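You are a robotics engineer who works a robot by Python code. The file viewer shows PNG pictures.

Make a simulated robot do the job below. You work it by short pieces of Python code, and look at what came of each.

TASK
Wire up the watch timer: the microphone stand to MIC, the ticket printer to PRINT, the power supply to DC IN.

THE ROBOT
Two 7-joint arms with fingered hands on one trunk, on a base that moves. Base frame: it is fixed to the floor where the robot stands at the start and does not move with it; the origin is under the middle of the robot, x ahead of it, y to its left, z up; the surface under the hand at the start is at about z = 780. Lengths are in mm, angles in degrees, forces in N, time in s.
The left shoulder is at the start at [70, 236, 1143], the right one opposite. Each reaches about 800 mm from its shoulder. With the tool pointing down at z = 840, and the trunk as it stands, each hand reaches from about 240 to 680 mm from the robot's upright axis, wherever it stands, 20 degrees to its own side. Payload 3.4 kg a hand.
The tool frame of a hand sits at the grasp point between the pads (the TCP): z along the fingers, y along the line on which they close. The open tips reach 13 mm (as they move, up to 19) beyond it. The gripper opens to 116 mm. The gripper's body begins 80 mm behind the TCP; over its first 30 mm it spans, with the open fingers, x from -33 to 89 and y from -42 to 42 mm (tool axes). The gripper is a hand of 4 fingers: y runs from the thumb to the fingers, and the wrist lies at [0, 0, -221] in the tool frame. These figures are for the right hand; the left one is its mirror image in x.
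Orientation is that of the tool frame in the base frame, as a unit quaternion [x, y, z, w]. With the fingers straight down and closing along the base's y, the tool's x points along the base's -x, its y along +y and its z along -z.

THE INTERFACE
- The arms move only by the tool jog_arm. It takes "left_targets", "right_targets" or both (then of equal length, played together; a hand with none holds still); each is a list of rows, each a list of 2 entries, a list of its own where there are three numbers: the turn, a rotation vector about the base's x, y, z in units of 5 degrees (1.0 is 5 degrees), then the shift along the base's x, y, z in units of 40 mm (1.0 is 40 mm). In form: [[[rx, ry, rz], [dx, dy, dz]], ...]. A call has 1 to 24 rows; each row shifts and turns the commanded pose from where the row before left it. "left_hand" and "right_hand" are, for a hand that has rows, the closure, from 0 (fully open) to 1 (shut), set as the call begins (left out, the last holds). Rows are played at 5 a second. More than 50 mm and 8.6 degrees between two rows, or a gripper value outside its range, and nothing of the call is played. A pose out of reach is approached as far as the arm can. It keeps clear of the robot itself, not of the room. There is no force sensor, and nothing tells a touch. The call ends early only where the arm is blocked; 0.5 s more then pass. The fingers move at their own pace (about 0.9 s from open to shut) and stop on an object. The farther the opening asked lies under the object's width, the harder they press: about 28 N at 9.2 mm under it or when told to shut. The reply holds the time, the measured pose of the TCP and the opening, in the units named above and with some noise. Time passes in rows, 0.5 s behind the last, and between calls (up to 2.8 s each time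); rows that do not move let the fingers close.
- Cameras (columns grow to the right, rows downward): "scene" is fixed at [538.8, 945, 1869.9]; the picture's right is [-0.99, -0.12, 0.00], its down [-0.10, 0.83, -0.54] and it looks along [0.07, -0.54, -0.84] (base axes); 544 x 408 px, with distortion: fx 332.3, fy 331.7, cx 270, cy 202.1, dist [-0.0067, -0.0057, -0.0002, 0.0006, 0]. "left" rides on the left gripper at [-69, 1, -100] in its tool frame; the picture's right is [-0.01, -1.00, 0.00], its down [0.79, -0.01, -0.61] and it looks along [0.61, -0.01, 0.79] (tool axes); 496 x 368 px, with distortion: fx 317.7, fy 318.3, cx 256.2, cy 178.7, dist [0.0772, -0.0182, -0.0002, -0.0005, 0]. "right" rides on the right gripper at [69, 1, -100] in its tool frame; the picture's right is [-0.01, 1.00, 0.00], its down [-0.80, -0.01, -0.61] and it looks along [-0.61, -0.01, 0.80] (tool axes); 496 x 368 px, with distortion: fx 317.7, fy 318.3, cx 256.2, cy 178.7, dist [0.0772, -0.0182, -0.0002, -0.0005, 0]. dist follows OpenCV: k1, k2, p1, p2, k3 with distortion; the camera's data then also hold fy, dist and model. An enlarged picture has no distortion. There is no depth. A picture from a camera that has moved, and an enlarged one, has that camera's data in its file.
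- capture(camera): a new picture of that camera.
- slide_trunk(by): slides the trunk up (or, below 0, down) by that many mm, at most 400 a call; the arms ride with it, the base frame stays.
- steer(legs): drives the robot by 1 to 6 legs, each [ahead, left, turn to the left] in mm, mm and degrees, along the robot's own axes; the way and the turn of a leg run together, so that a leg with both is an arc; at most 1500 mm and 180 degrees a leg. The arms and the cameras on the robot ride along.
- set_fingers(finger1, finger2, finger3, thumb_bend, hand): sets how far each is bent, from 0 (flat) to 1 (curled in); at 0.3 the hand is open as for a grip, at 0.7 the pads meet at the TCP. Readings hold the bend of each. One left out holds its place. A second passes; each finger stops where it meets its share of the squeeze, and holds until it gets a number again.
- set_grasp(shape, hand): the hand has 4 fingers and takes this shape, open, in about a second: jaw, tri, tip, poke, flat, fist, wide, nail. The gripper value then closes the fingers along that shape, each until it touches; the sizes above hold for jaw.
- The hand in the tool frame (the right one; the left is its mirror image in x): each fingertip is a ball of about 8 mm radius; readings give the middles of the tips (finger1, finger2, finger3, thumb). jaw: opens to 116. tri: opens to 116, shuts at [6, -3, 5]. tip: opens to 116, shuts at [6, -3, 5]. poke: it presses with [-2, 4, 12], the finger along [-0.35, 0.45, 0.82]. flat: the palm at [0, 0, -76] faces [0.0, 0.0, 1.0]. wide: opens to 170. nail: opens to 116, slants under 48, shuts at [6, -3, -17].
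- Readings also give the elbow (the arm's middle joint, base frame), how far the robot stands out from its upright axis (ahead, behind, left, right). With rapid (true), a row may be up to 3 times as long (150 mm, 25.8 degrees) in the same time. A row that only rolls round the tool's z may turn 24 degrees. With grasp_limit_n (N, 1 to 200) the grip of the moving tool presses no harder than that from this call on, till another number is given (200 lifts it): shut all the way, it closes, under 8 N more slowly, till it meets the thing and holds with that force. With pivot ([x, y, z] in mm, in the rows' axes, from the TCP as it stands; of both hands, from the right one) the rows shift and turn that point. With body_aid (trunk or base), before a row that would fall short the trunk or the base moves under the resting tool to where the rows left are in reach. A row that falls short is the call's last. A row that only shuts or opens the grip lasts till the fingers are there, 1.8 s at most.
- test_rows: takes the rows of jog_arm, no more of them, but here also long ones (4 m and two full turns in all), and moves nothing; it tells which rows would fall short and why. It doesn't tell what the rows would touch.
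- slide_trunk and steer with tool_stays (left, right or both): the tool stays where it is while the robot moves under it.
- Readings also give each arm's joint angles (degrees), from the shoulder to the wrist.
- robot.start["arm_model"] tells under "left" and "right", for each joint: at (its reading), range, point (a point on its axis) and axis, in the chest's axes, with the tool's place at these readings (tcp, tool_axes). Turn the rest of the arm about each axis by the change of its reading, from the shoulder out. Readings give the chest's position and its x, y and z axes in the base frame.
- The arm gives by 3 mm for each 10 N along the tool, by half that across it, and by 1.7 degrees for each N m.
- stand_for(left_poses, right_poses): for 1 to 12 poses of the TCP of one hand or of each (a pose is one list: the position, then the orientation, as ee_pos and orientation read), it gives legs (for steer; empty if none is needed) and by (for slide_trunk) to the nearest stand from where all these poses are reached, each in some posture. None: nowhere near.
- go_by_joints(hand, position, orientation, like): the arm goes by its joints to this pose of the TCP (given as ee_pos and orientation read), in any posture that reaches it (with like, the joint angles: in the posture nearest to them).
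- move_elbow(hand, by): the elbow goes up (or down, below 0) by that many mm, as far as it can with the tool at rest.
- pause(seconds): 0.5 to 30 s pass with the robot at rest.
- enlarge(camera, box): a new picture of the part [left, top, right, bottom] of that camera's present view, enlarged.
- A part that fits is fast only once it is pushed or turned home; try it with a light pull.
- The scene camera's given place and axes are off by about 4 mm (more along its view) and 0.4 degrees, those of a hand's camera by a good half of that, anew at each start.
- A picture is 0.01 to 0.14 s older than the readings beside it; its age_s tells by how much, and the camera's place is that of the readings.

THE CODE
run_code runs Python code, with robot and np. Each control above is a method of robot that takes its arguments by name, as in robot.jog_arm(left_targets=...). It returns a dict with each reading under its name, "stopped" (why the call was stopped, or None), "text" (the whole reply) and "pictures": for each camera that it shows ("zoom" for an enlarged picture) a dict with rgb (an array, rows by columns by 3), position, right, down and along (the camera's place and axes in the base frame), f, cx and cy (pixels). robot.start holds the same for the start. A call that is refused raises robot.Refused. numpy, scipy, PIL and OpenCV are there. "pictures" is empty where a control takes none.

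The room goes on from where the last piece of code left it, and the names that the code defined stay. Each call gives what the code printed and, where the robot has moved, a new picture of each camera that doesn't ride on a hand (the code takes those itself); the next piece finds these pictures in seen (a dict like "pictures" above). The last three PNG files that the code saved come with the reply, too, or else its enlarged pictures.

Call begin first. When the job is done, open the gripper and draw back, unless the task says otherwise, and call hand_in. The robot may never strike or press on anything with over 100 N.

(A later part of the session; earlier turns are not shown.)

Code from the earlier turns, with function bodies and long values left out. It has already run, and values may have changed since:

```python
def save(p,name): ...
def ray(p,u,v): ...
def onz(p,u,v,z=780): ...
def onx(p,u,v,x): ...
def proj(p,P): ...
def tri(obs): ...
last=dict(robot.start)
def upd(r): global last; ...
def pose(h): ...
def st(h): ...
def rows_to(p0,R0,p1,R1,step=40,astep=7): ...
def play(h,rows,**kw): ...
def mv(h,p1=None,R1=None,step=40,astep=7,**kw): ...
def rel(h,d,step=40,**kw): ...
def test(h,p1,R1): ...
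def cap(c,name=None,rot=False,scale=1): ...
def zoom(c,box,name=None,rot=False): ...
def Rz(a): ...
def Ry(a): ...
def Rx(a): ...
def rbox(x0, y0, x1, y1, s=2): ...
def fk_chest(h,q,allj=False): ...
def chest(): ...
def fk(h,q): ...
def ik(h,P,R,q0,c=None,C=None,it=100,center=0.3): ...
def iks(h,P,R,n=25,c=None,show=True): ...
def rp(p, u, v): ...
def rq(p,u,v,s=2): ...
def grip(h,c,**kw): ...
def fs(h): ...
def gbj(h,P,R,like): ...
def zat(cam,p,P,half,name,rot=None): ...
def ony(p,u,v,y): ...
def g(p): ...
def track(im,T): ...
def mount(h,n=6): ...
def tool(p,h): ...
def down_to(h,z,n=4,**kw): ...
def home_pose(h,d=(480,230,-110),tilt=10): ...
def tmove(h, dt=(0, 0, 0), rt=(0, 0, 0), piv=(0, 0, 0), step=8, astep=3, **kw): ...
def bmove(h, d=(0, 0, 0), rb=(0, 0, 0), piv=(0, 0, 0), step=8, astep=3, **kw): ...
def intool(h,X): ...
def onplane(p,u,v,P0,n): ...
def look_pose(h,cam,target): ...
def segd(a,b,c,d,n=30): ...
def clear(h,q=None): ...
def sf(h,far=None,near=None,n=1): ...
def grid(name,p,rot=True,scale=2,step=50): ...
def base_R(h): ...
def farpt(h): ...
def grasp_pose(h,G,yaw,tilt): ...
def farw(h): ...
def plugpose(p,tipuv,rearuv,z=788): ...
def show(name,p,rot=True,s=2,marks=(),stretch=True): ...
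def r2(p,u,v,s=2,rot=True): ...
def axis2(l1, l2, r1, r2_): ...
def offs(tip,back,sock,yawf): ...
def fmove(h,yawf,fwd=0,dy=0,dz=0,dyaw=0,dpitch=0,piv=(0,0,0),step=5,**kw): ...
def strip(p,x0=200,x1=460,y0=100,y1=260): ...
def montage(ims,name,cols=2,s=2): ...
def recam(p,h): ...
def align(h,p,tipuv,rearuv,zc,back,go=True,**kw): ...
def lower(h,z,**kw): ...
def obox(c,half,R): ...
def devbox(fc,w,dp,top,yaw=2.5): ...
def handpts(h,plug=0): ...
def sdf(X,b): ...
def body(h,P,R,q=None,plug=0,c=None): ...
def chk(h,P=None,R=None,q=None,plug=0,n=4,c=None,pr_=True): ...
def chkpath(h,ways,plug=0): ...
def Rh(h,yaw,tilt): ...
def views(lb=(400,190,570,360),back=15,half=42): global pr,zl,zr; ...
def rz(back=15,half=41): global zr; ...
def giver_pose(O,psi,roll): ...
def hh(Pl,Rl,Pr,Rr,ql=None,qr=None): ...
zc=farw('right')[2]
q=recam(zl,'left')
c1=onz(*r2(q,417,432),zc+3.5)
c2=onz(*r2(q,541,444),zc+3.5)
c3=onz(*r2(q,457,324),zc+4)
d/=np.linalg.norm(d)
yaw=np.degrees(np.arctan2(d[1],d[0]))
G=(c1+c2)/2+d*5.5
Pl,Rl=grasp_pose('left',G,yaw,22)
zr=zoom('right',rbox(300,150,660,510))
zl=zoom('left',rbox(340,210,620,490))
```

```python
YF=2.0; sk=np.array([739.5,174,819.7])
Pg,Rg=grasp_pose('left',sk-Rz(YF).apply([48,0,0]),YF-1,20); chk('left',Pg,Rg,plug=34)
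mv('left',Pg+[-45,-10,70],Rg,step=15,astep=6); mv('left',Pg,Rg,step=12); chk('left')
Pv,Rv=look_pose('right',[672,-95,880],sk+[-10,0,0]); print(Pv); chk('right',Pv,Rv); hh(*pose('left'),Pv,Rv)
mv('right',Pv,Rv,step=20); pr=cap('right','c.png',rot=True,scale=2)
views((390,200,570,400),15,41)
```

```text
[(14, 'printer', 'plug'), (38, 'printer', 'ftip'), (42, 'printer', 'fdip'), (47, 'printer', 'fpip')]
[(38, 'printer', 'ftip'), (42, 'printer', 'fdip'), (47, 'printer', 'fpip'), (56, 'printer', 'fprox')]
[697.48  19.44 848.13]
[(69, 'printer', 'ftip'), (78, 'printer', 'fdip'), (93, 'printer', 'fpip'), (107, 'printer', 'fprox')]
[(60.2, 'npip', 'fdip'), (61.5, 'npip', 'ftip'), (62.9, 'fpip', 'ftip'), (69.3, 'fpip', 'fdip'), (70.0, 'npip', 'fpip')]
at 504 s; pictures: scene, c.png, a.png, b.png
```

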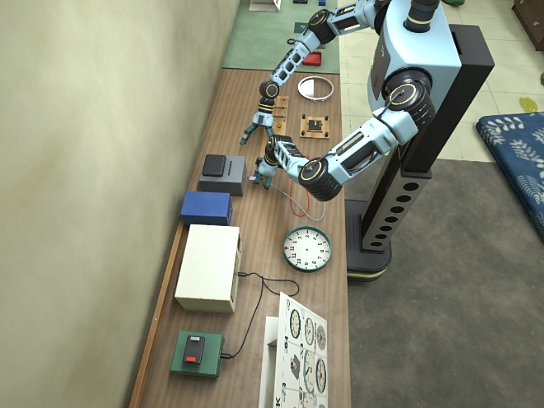

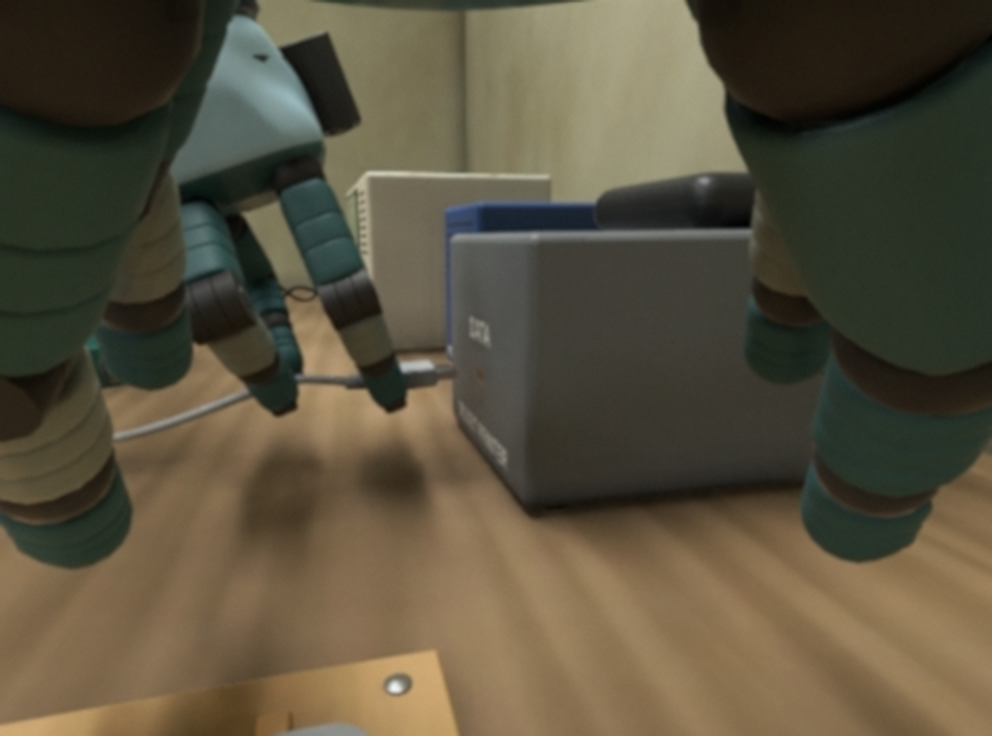

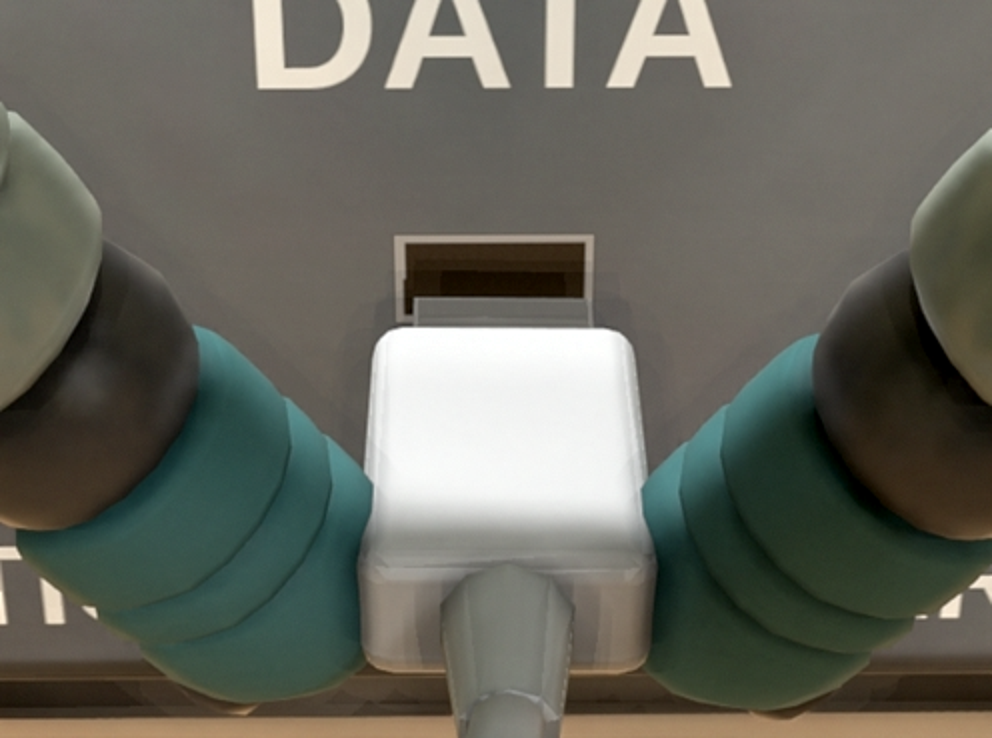

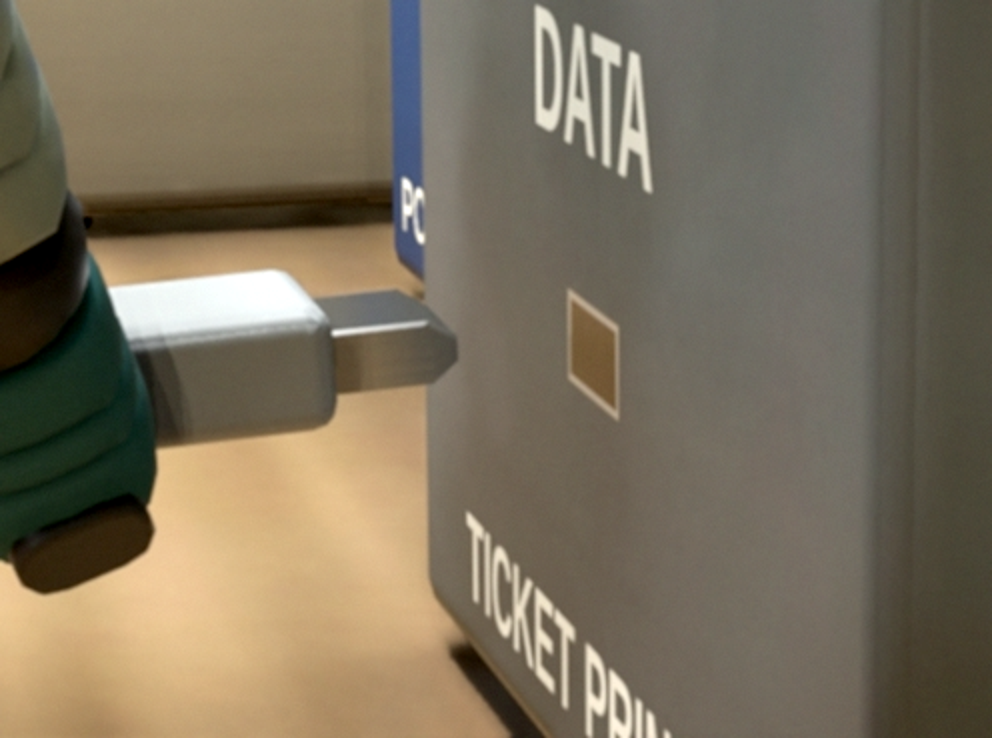

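```python
def usb_meas(Ls,Ltip,Lrear,Rs,Rtip,Rb1,Rb2,yawf):
    # Ls: socket centre (left pic); Ltip: middle of shell's front top edge; Lrear: middle of body's rear top edge
    # Rs: middle of socket's near edge (right pic); Rtip: middle of tip's near edge; Rb1,Rb2: front and back points of an edge along the near side
    F=Rz(yawf);n=F.apply([1,0,0]);l=F.apply([0,1,0])
    s0=sk.copy()
    for i in range(3):
        sn=onplane(*r2(zr,*Rs),s0-6.45*l,l); s0=onplane(*r2(zl,*Ls),sn,n); s0[2]=sn[2]
    t0=s0.copy()
    for i in range(3):
        tn=onplane(*r2(zr,*Rtip),t0-6*l,l); t0=onplane(*r2(zl,*Ltip),tn-1.5*n,n)+1.5*n; t0[2]=tn[2]
    rr=onplane(*r2(zl,*Lrear),t0-36*n,n)
    b1=onplane(*r2(zr,*Rb1),t0-7.5*l,l);b2=onplane(*r2(zr,*Rb2),t0-7.5*l,l)
    d=t0-rr;e=s0-t0
    o=dict(gap=e@n,dy=e@l,dz=e[2],yaw=np.degrees(np.arctan2(d@l,d@n)),pitch=np.degrees(np.arctan2((b1-b2)[2],(b1-b2)@n)))
    print(s0,t0,{k:round(float(v),2) for k,v in o.items()}); return o,t0,s0
a=onz(*r2(zl,10,672),784);b=onz(*r2(zl,985,672),784);print('face yaw',np.degrees(np.arctan2((b-a)[0],(a-b)[1])))
o,t0,sk=usb_meas((494.5,278),(502,298),(506.5,572),(617,371),(457,349),(325,428),(160,445),YF)
```

```text
face yaw 1.1571402299145703
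[732.01 174.62 820.44] [720.29 173.83 822.7 ] {'gap': 11.74, 'dy': 0.37, 'dz': -2.26, 'yaw': -0.31, 'pitch': 2.46}
at 504 s; pictures: none, as the robot has not moved
```

```python
YF=1.7
tipT=intool('left',t0)
fmove('left',YF,o['gap']-2.5,o['dy'],o['dz'],0,-2.2,tipT,step=3)
views((400,220,570,390),10,41)
```

```text
at 505 s; pictures: scene, a.png, b.png
```

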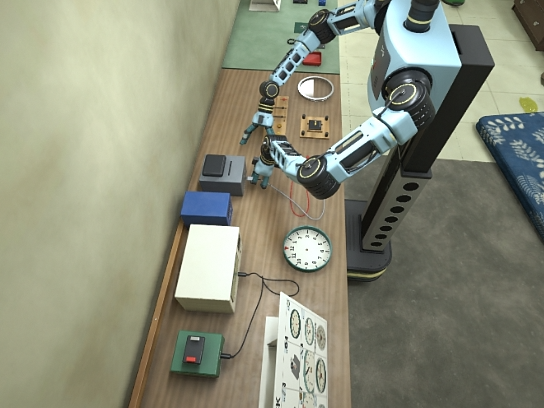

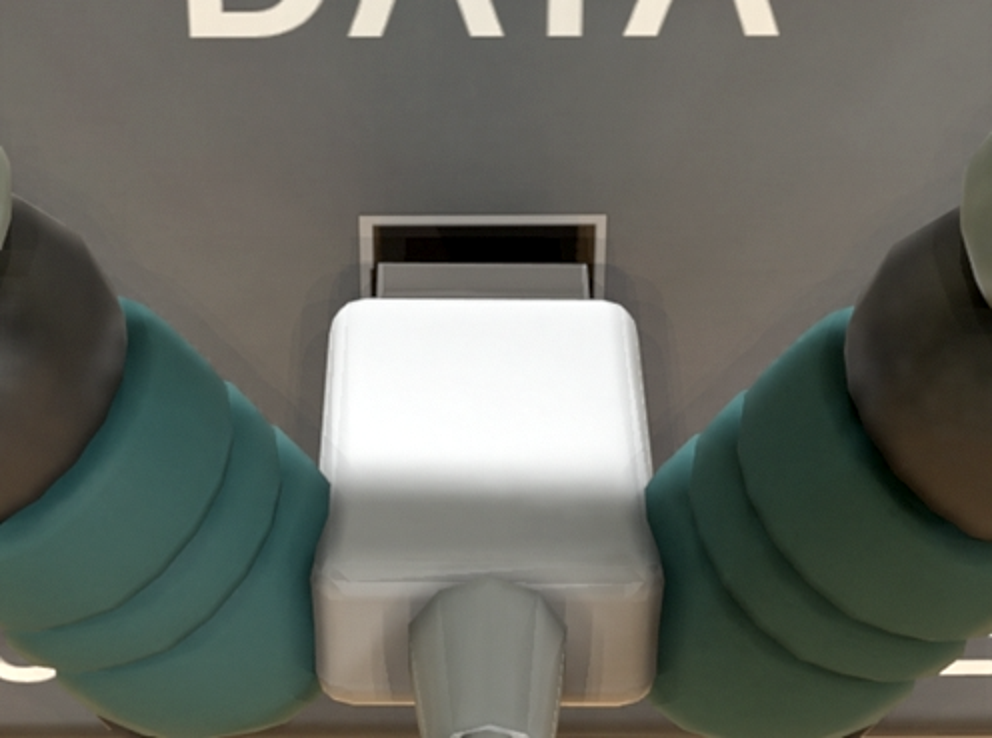

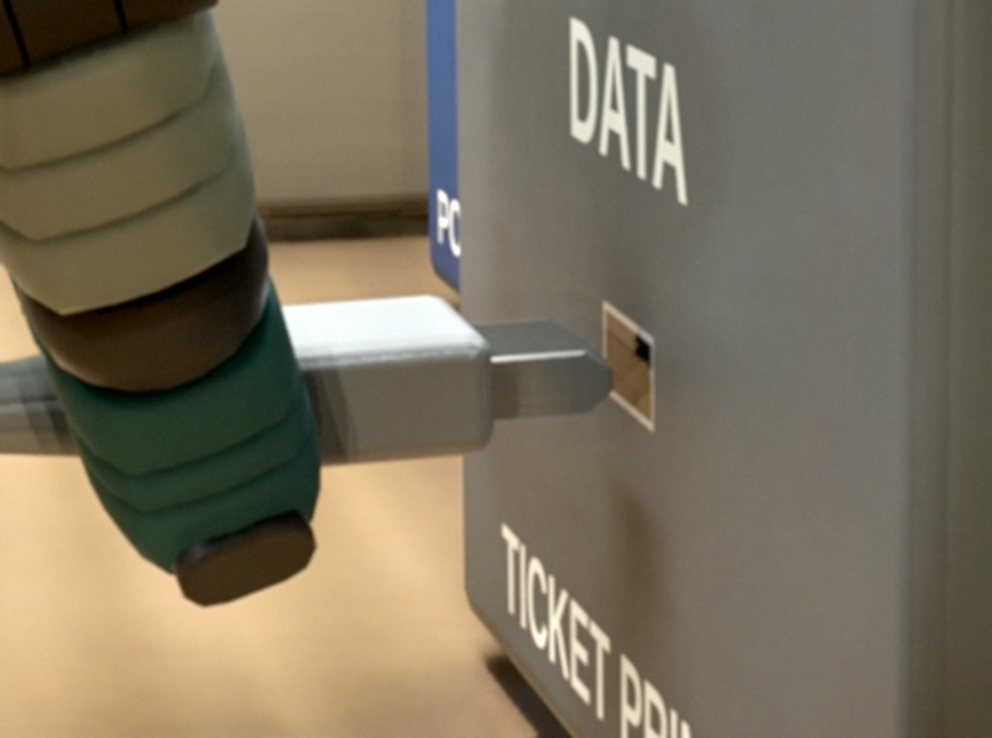

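```python
fmove('left',YF,6.5,0,-0.2,step=1.5)
views((400,220,570,390),10,41); st('left')
```

```text
left t 506.1 pos [686.7 173.  817.5] x [0.95 0.02 0.3 ] y [ 0.02 -1.   -0.  ] z [ 0.3   0.01 -0.95] gap 39.5 
  J [53.1, 29.8, -94.7, 84.4, 39.2, -59.1, -17.5] elbow [471.9, 402.8, 1166.5] base [201.8, 55.4, 0.0] chestz 1320.2
at 506 s; pictures: scene, a.png, b.png
```

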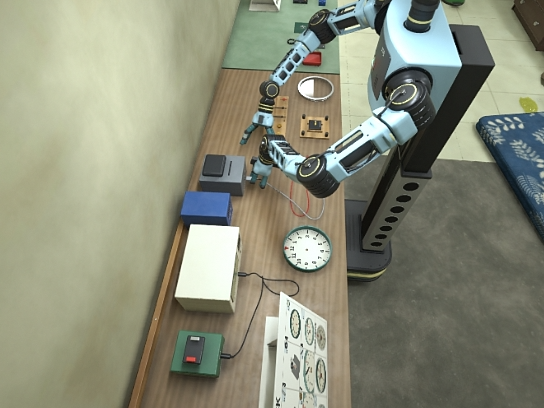

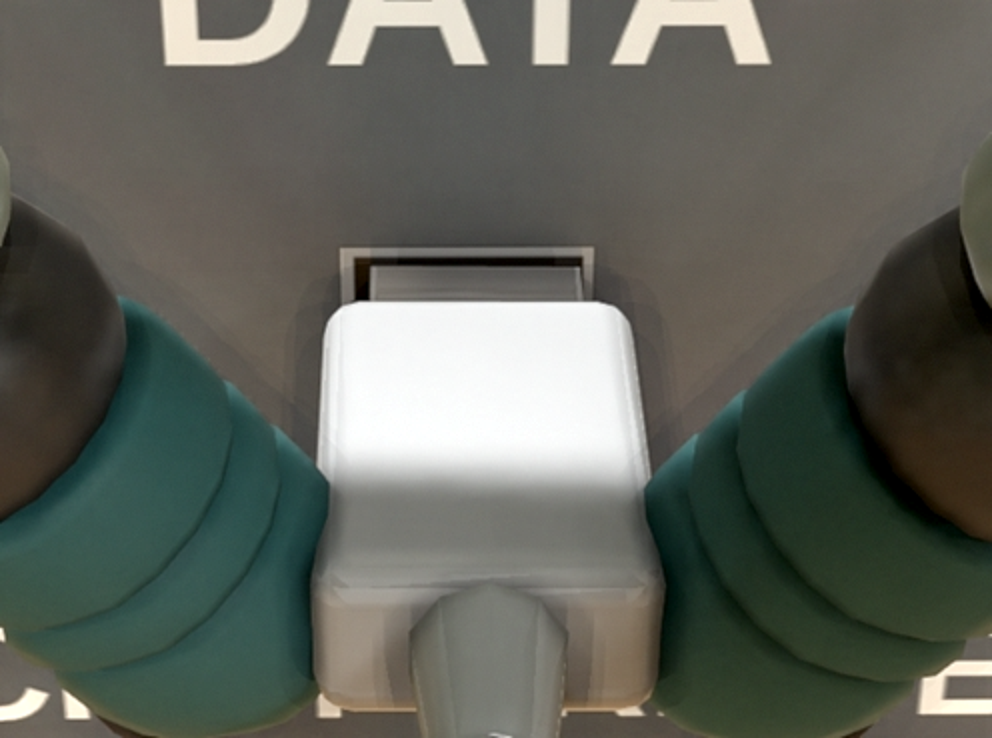

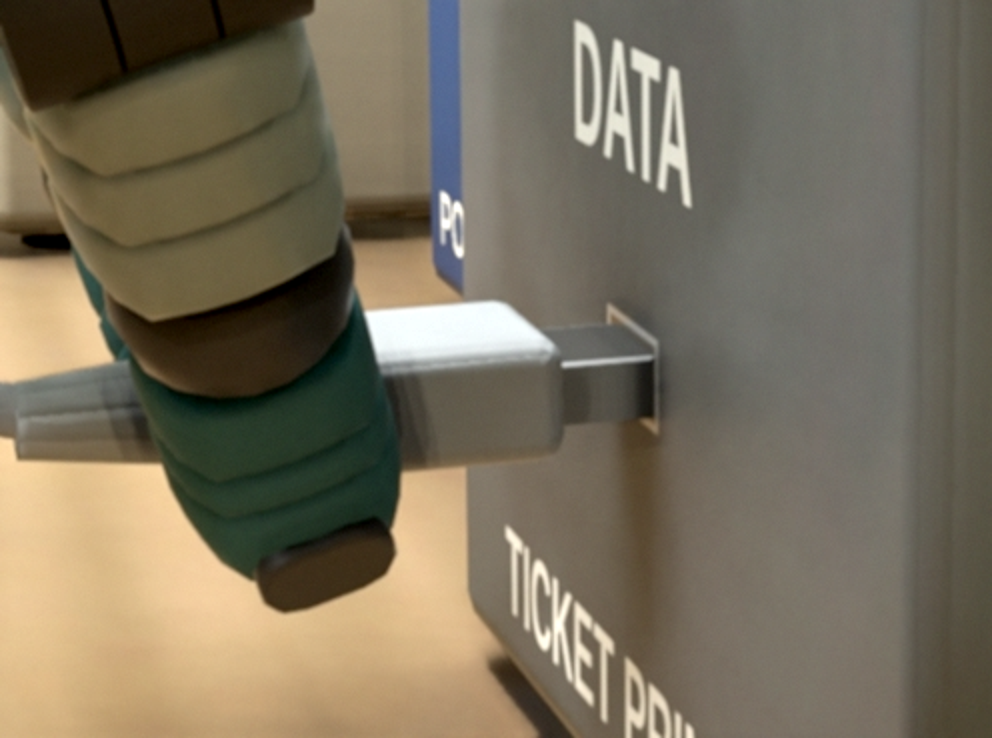

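```python
ims=[];iml=[]
for d,dy,dz in ((3,0.6,0.4),(3,0,0),(1.5,0,0),(1.5,0,0)):
    fmove('left',YF,d,dy,dz,step=1.5); print(last['left_ee_pos'])
    ims.append(strip(rz(10),60,420,70,300)); iml.append(strip(zoom('left',rbox(400,220,570,390)),70,430,60,369))
montage(ims,'a.png',s=1.4); montage(iml,'b.png',s=1.2); fs('left')
```

```text
[689.1, 172.5, 815.9]
[691.9, 174.3, 816.1]
[689.7, 174.3, 816.3]
[694.8, 173.6, 816.1]
left fingers gap 39.5 bend [0.59, 0.66, 0.66, 0.48] tips [[-18.8, 26.4, -13.9], [19.2, 14.5, 4.7], [19.0, -14.5, 4.0], [-18.9, -26.4, -14.3]]
at 509 s; pictures: scene, a.png, b.png
```

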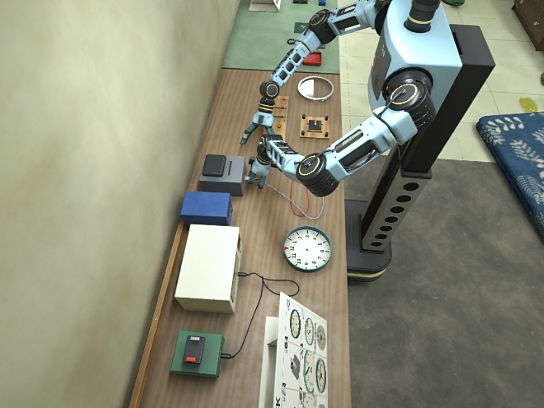

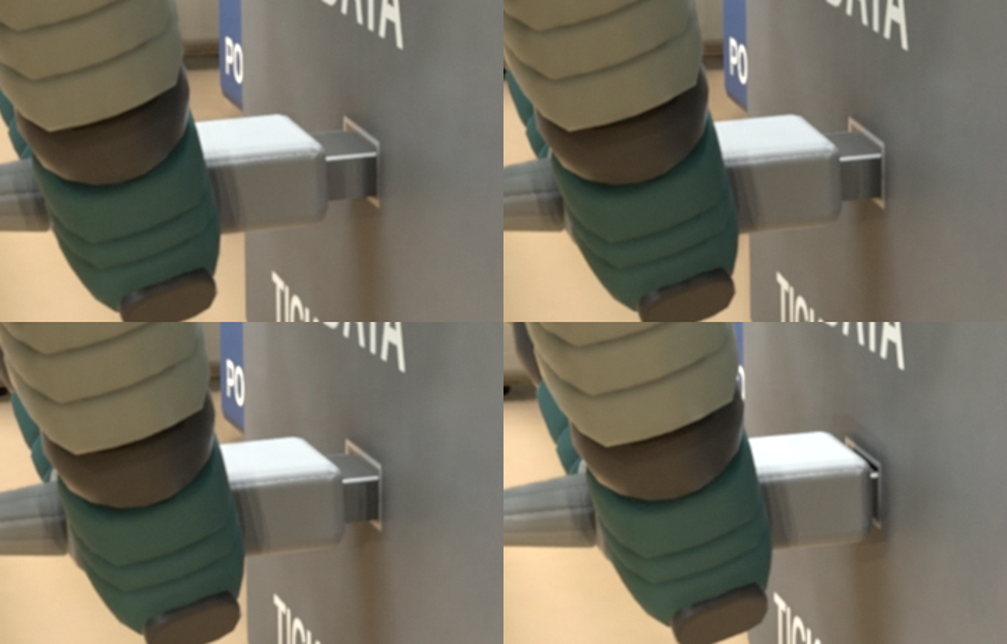

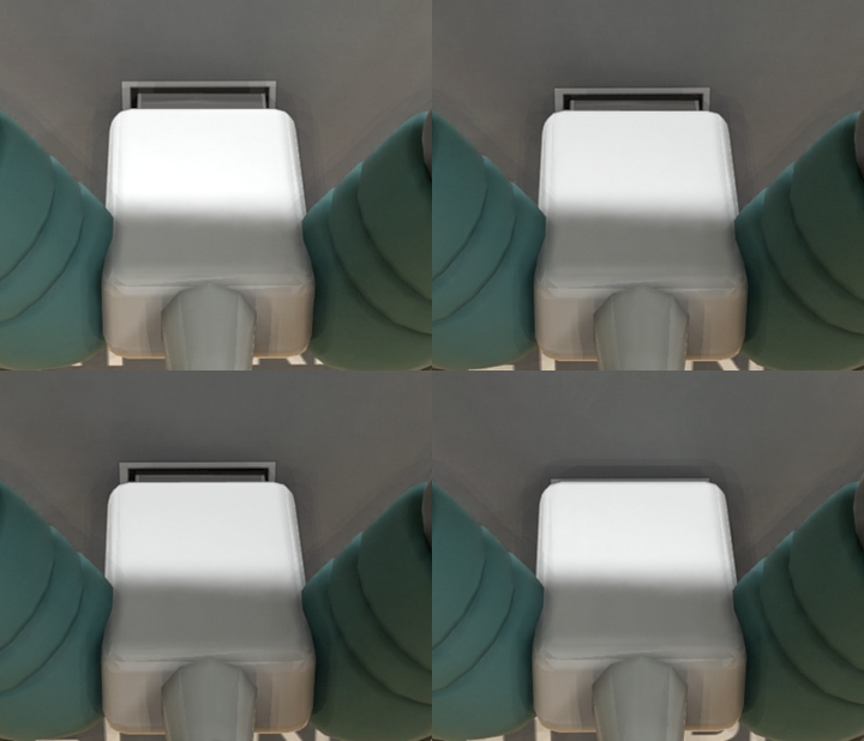

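```python
ims=[]
for d,dy,dz in ((1.5,0,0.5),(1.5,0,0),(1.5,0,0),(1.2,0,0)):
    fmove('left',YF,d,dy,dz,step=1.5); print(last['left_ee_pos'])
    ims.append(strip(rz(10),60,420,70,300))
montage(ims,'a.png',s=1.4); fs('left')
```

```text
[695.2, 173.7, 816.2]
[693.6, 173.6, 816.2]
[693.9, 173.6, 816.3]
[696.9, 172.6, 816.0]
left fingers gap 39.5 bend [0.59, 0.66, 0.66, 0.48] tips [[-18.8, 26.4, -13.9], [19.2, 14.5, 4.7], [19.0, -14.5, 4.0], [-18.9, -26.4, -14.3]]
at 511 s; pictures: scene, a.png
```

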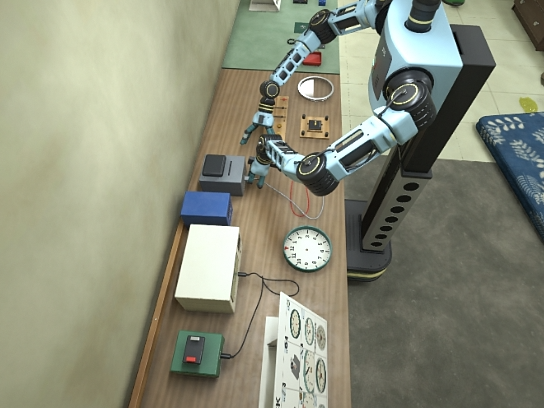

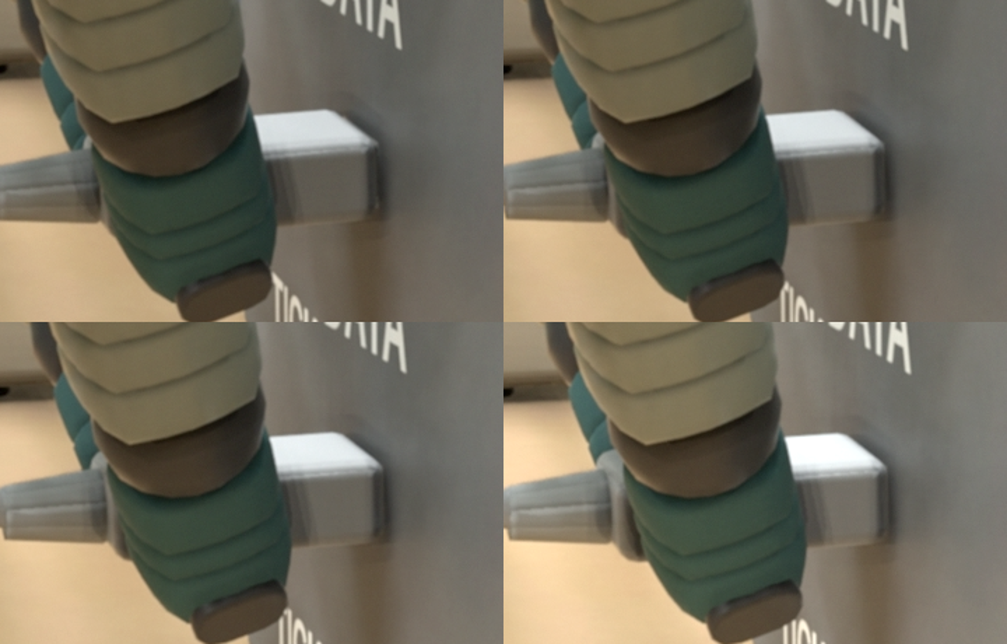

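```python
fmove('left',YF,-4,0,0,step=2)
sf('left',far=0.6)
fmove('left',YF,-15,0,15,step=6); fmove('left',YF,-30,0,80,step=15)
show('b.png',rz(15))
pl=cap('left','a.png',rot=True,scale=2)
mv('left',[600,260,1000],Rh('left',-30,10),step=30)
z6=zoom('scene',[225,130,345,250],'c.png')
```

```text
at 518 s; pictures: scene, b.png, a.png, c.png
```

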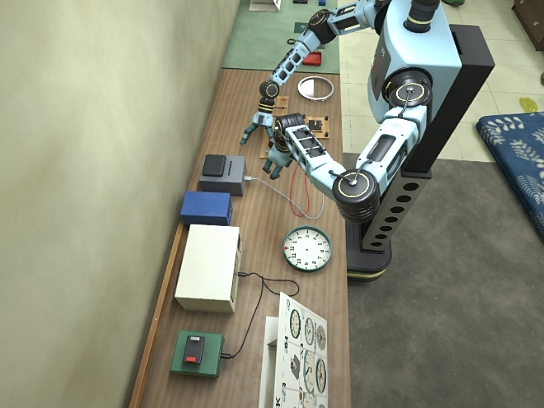

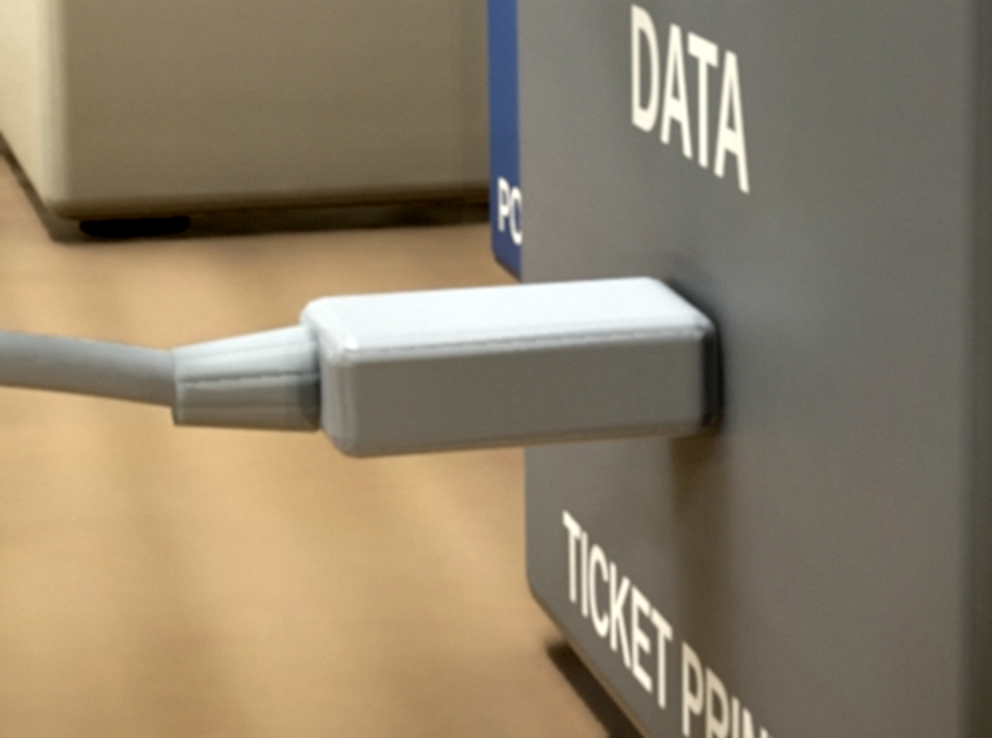

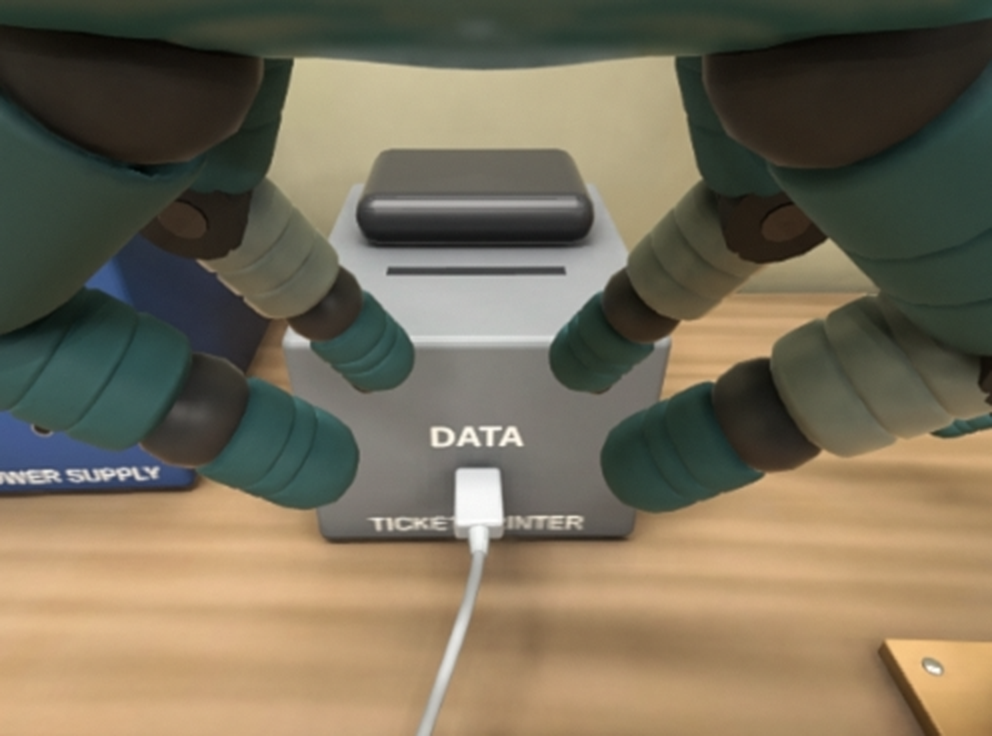

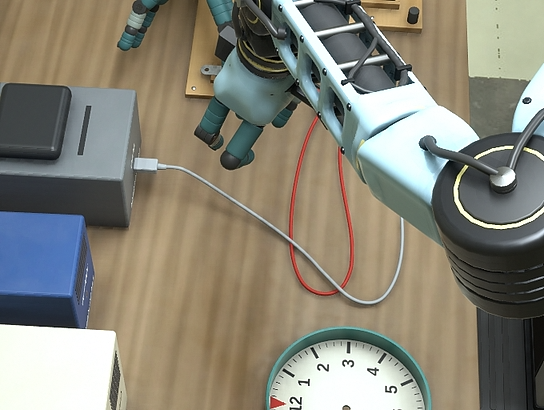

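```python
mv('right',[600,-110,960],Rh('right',86,15),step=30)
upd(robot.steer(legs=[[-160,55,0]]))
upd(robot.set_grasp(shape='nail',hand='right')); grip('right',0.6); upd(robot.pause(seconds=0.5))
sf('right',far=0.64); upd(robot.pause(seconds=1.5)); fs('right')
Pg,Rg=grasp_pose('right',[401,14,792],86,15)
mv('right',Pg+[0,0,90],Rg,step=25); mv('right',Pg+[0,0,35],Rg,step=15); st('right'); print(farw('right'))
zr=zoom('right',rbox(320,260,640,580)); show('a.png',zr)
```

```text
right fingers gap 41.4 bend [0.58, 0.71, 0.71, 0.48] tips [[19.2, 28.2, -13.8], [-19.4, 9.8, -0.9], [-18.7, -9.9, -0.7], [19.4, -28.0, -13.5]]
right t 531.8 pos [398.9  -5.2 826.4] x [-0.07 -0.96 -0.26] y [-1.    0.08 -0.  ] z [ 0.02  0.26 -0.97] gap 41.5 
  J [66.2, 43.1, -115.7, 105.3, 60.3, -42.1, -101.5] elbow [311.0, -295.6, 1217.8] base [45.0, 105.7, -0.1] chestz 1318.7
[400.39  14.31 826.77]
at 532 s; pictures: scene, a.png
```

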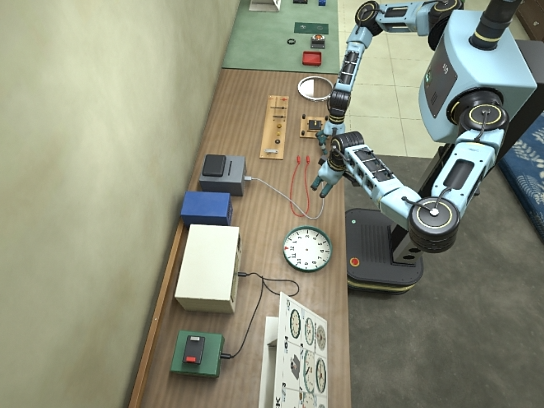

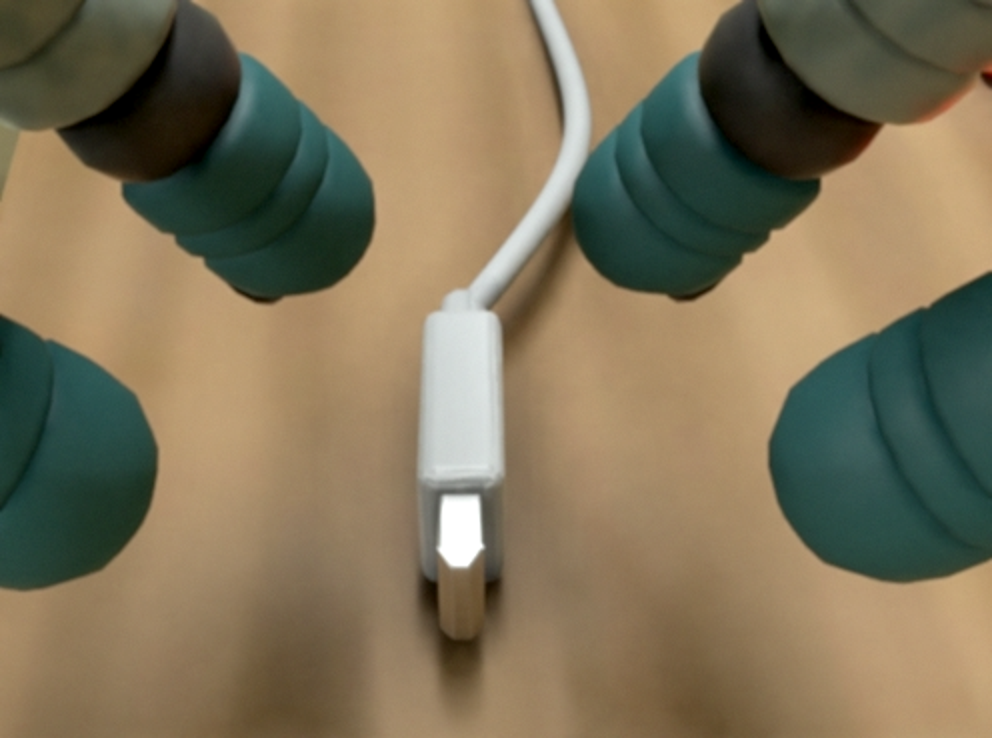

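```python
fs('right')
align('right',zr,(462,314),(461,472),796,3.6)
lower('right',791.5,grasp_limit_n=18)
zr=zoom('right',rbox(340,210,620,490)); show('a.png',zr)
```

```text
right fingers gap 41.5 bend [0.58, 0.64, 0.64, 0.48] tips [[19.2, 28.2, -13.8], [-18.6, 17.0, 5.2], [-19.2, -16.8, 4.8], [19.4, -28.0, -13.5]]
len 25.8 yaw 86.0 dyaw 0.4 shift [-1.25 -0.13  0.  ] G [399.14  14.18 796.  ]
far [402.56  13.63 792.27]
at 535 s; pictures: scene, a.png
```

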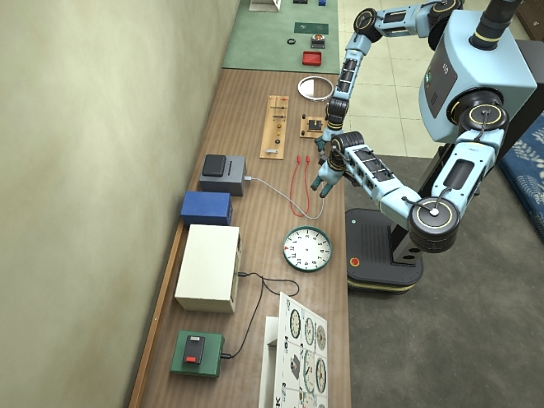

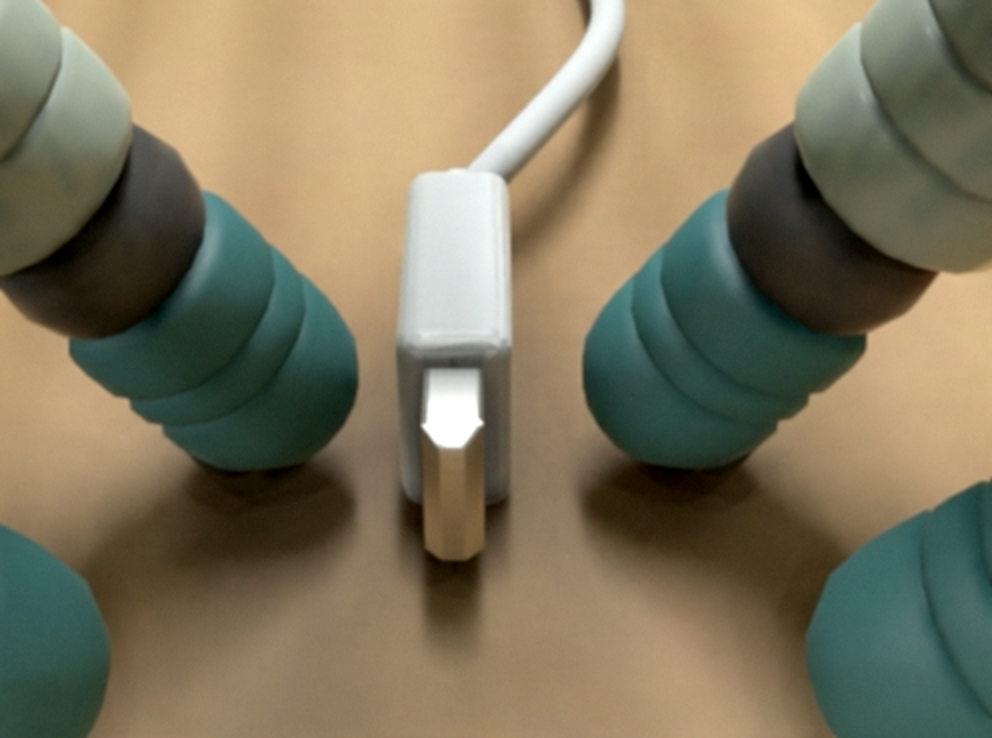

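```python
rel('right',[-1.2,0.5,0])
sf('right',far=0.72); fs('right')
rel('right',[0,10,40],step=8)
zr=zoom('right',rbox(340,210,620,490)); show('c.png',zr)
P,R=pose('right'); Rp=Rz(-94); a=Rp.apply([1,0,0]); Op=farw('right')+4*a-[0,0,3.0]
G_R=Rp.inv()*R; G_P=Rp.inv().apply(P-Op)
mv('left',[470,280,1010],Rh('left',-70,15),step=25)
PSI=-75; O=np.array([500,110,920.])
rel('right',[30,30,70],step=15)
mv('right',*giver_pose(O,PSI,90),step=15,astep=6); st('right'); fs('right')
Pl,Rl=grasp_pose('left',O-Rz(PSI-5).apply([38,0,0])+[0,0,35],PSI-5,22)
mv('left',Pl+Rz(PSI).apply([-30,0,30]),Rl,step=20); mv('left',Pl,Rl,step=10); st('left')
hh(*pose('left'),*pose('right'),last['left_joint angles'],last['right_joint angles'])
zl=zoom('left',rbox(300,230,660,590)); show('a.png',zl)
zr=zoom('right',rbox(300,150,660,510)); show('b.png',zr)
```

```text
right fingers gap 41.5 bend [0.58, 0.68, 0.68, 0.48] tips [[19.2, 28.2, -13.8], [-19.0, 9.6, 4.9], [-19.3, -11.3, 5.3], [19.4, -28.0, -13.5]]
right t 545.7 pos [500.5  95.8 918.3] x [ 0.5  -0.87  0.  ] y [ 0. -0. -1.] z [0.87 0.5  0.  ] gap 41.5 
  J [42.7, 29.1, -113.7, 87.7, -74.1, -65.6, -46.5] elbow [278.9, -237.5, 1127.5] base [45.0, 105.7, -0.1] chestz 1318.7
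right fingers gap 41.5 bend [0.58, 0.68, 0.68, 0.48] tips [[19.2, 28.2, -13.8], [-19.0, 9.6, 4.9], [-19.3, -11.3, 5.3], [19.4, -28.0, -13.5]]
left t 548.7 pos [490.  165.8 951.5] x [ 0.16 -0.91  0.37] y [-0.98 -0.18  0.  ] z [ 0.06 -0.37 -0.93] gap 39.5 
  J [66.1, 41.4, -90.7, 103.7, 75.2, -57.4, -108.0] elbow [322.1, 502.5, 1228.9] base [45.0, 105.7, -0.1] chestz 1320.8
[(21.0, 'ftip', 'fdip'), (22.3, 'ftip', 'ftip'), (30.4, 'fdip', 'fdip'), (32.4, 'fdip', 'fpip'), (36.4, 'ftip', 'fpip')]
at 549 s; pictures: scene, c.png, a.png, b.png
```

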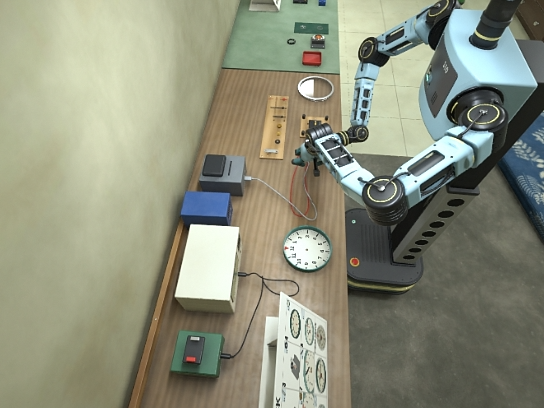

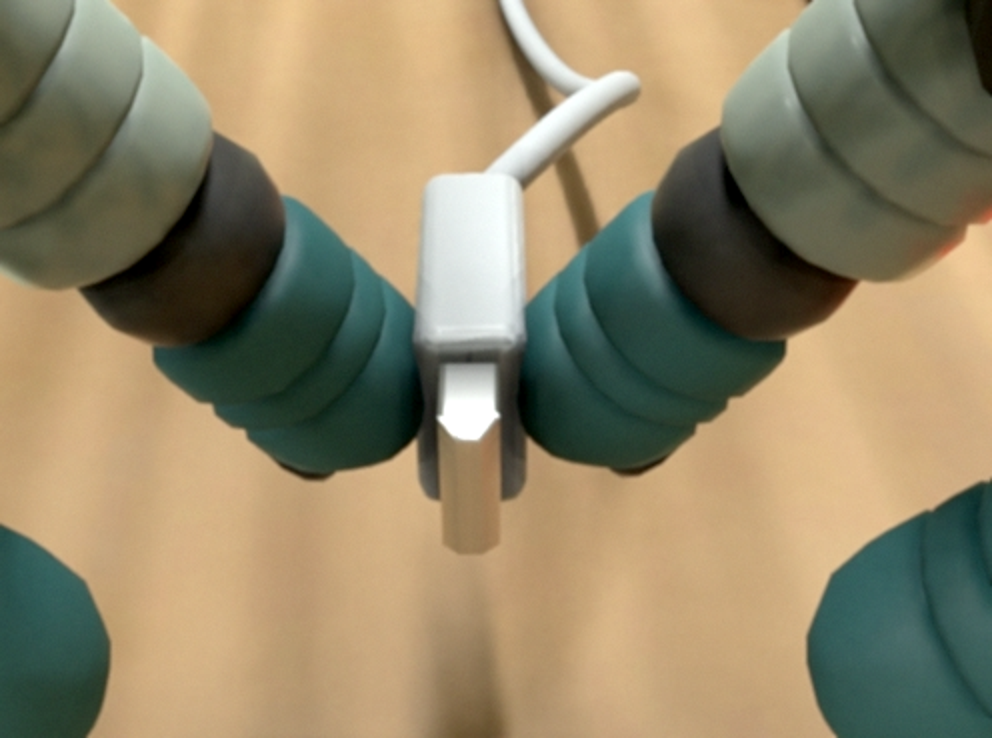

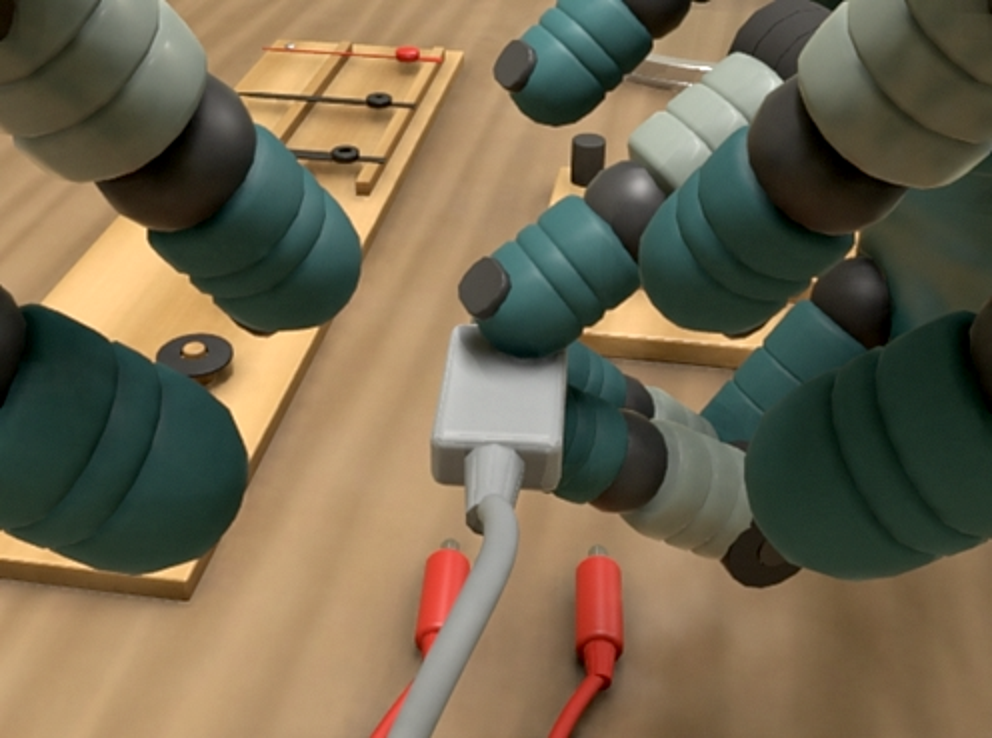

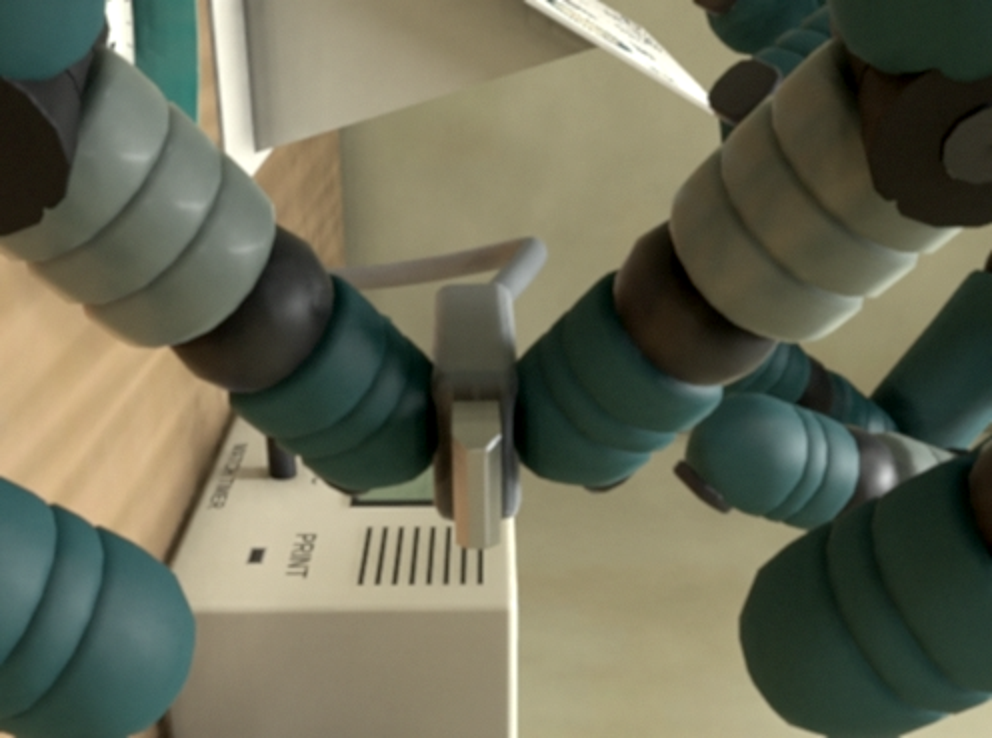

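```python
zc=farw('right')[2]; print(farw('right'))
q=recam(zl,'left')
c1=onz(*r2(q,433,437),zc+3.8);c2=onz(*r2(q,559,444),zc+3.8);c3=onz(*r2(q,454,327),zc+4);print(c1,c2,c3,np.linalg.norm(c1-c2),np.linalg.norm(c1-c3))
d=c3-c1;d[2]=0;d/=np.linalg.norm(d);yaw=np.degrees(np.arctan2(d[1],d[0]));print('yaw',yaw, np.degrees(np.arctan2(*(c1-c2)[[1,0]]))-90)
G=(c1+c2)/2+d*5.5; G[2]=zc-0.5; print(G)
Pl,Rl=grasp_pose('left',G,yaw,22)
hh(Pl,Rl,*pose('right'))
mv('left',Pl-d*12+[0,0,15],Rl,step=8,astep=3); print(farw('left'))
mv('left',Pl-d*5,Rl,step=5); print(farw('left'))
zl=zoom('left',rbox(340,210,620,490)); show('a.png',zl)
zr=zoom('right',rbox(300,150,660,510)); show('b.png',zr)
```

```text
[493.46 113.   919.  ]
[502.9  139.53 922.8 ] [487.59 137.98 922.8 ] [505.7  114.35 923.  ] 15.380992503328114 25.33503011919742
yaw -83.65545103281904 -84.19938823584597
[495.85 133.29 918.5 ]
[(6.7, 'ftip', 'ftip'), (17.5, 'fdip', 'fdip'), (17.6, 'fdip', 'ftip'), (21.0, 'ftip', 'fdip'), (25.9, 'fpip', 'fpip')]
[493.07 146.24 932.62]
[495.67 138.04 920.45]
at 551 s; pictures: scene, a.png, b.png
```

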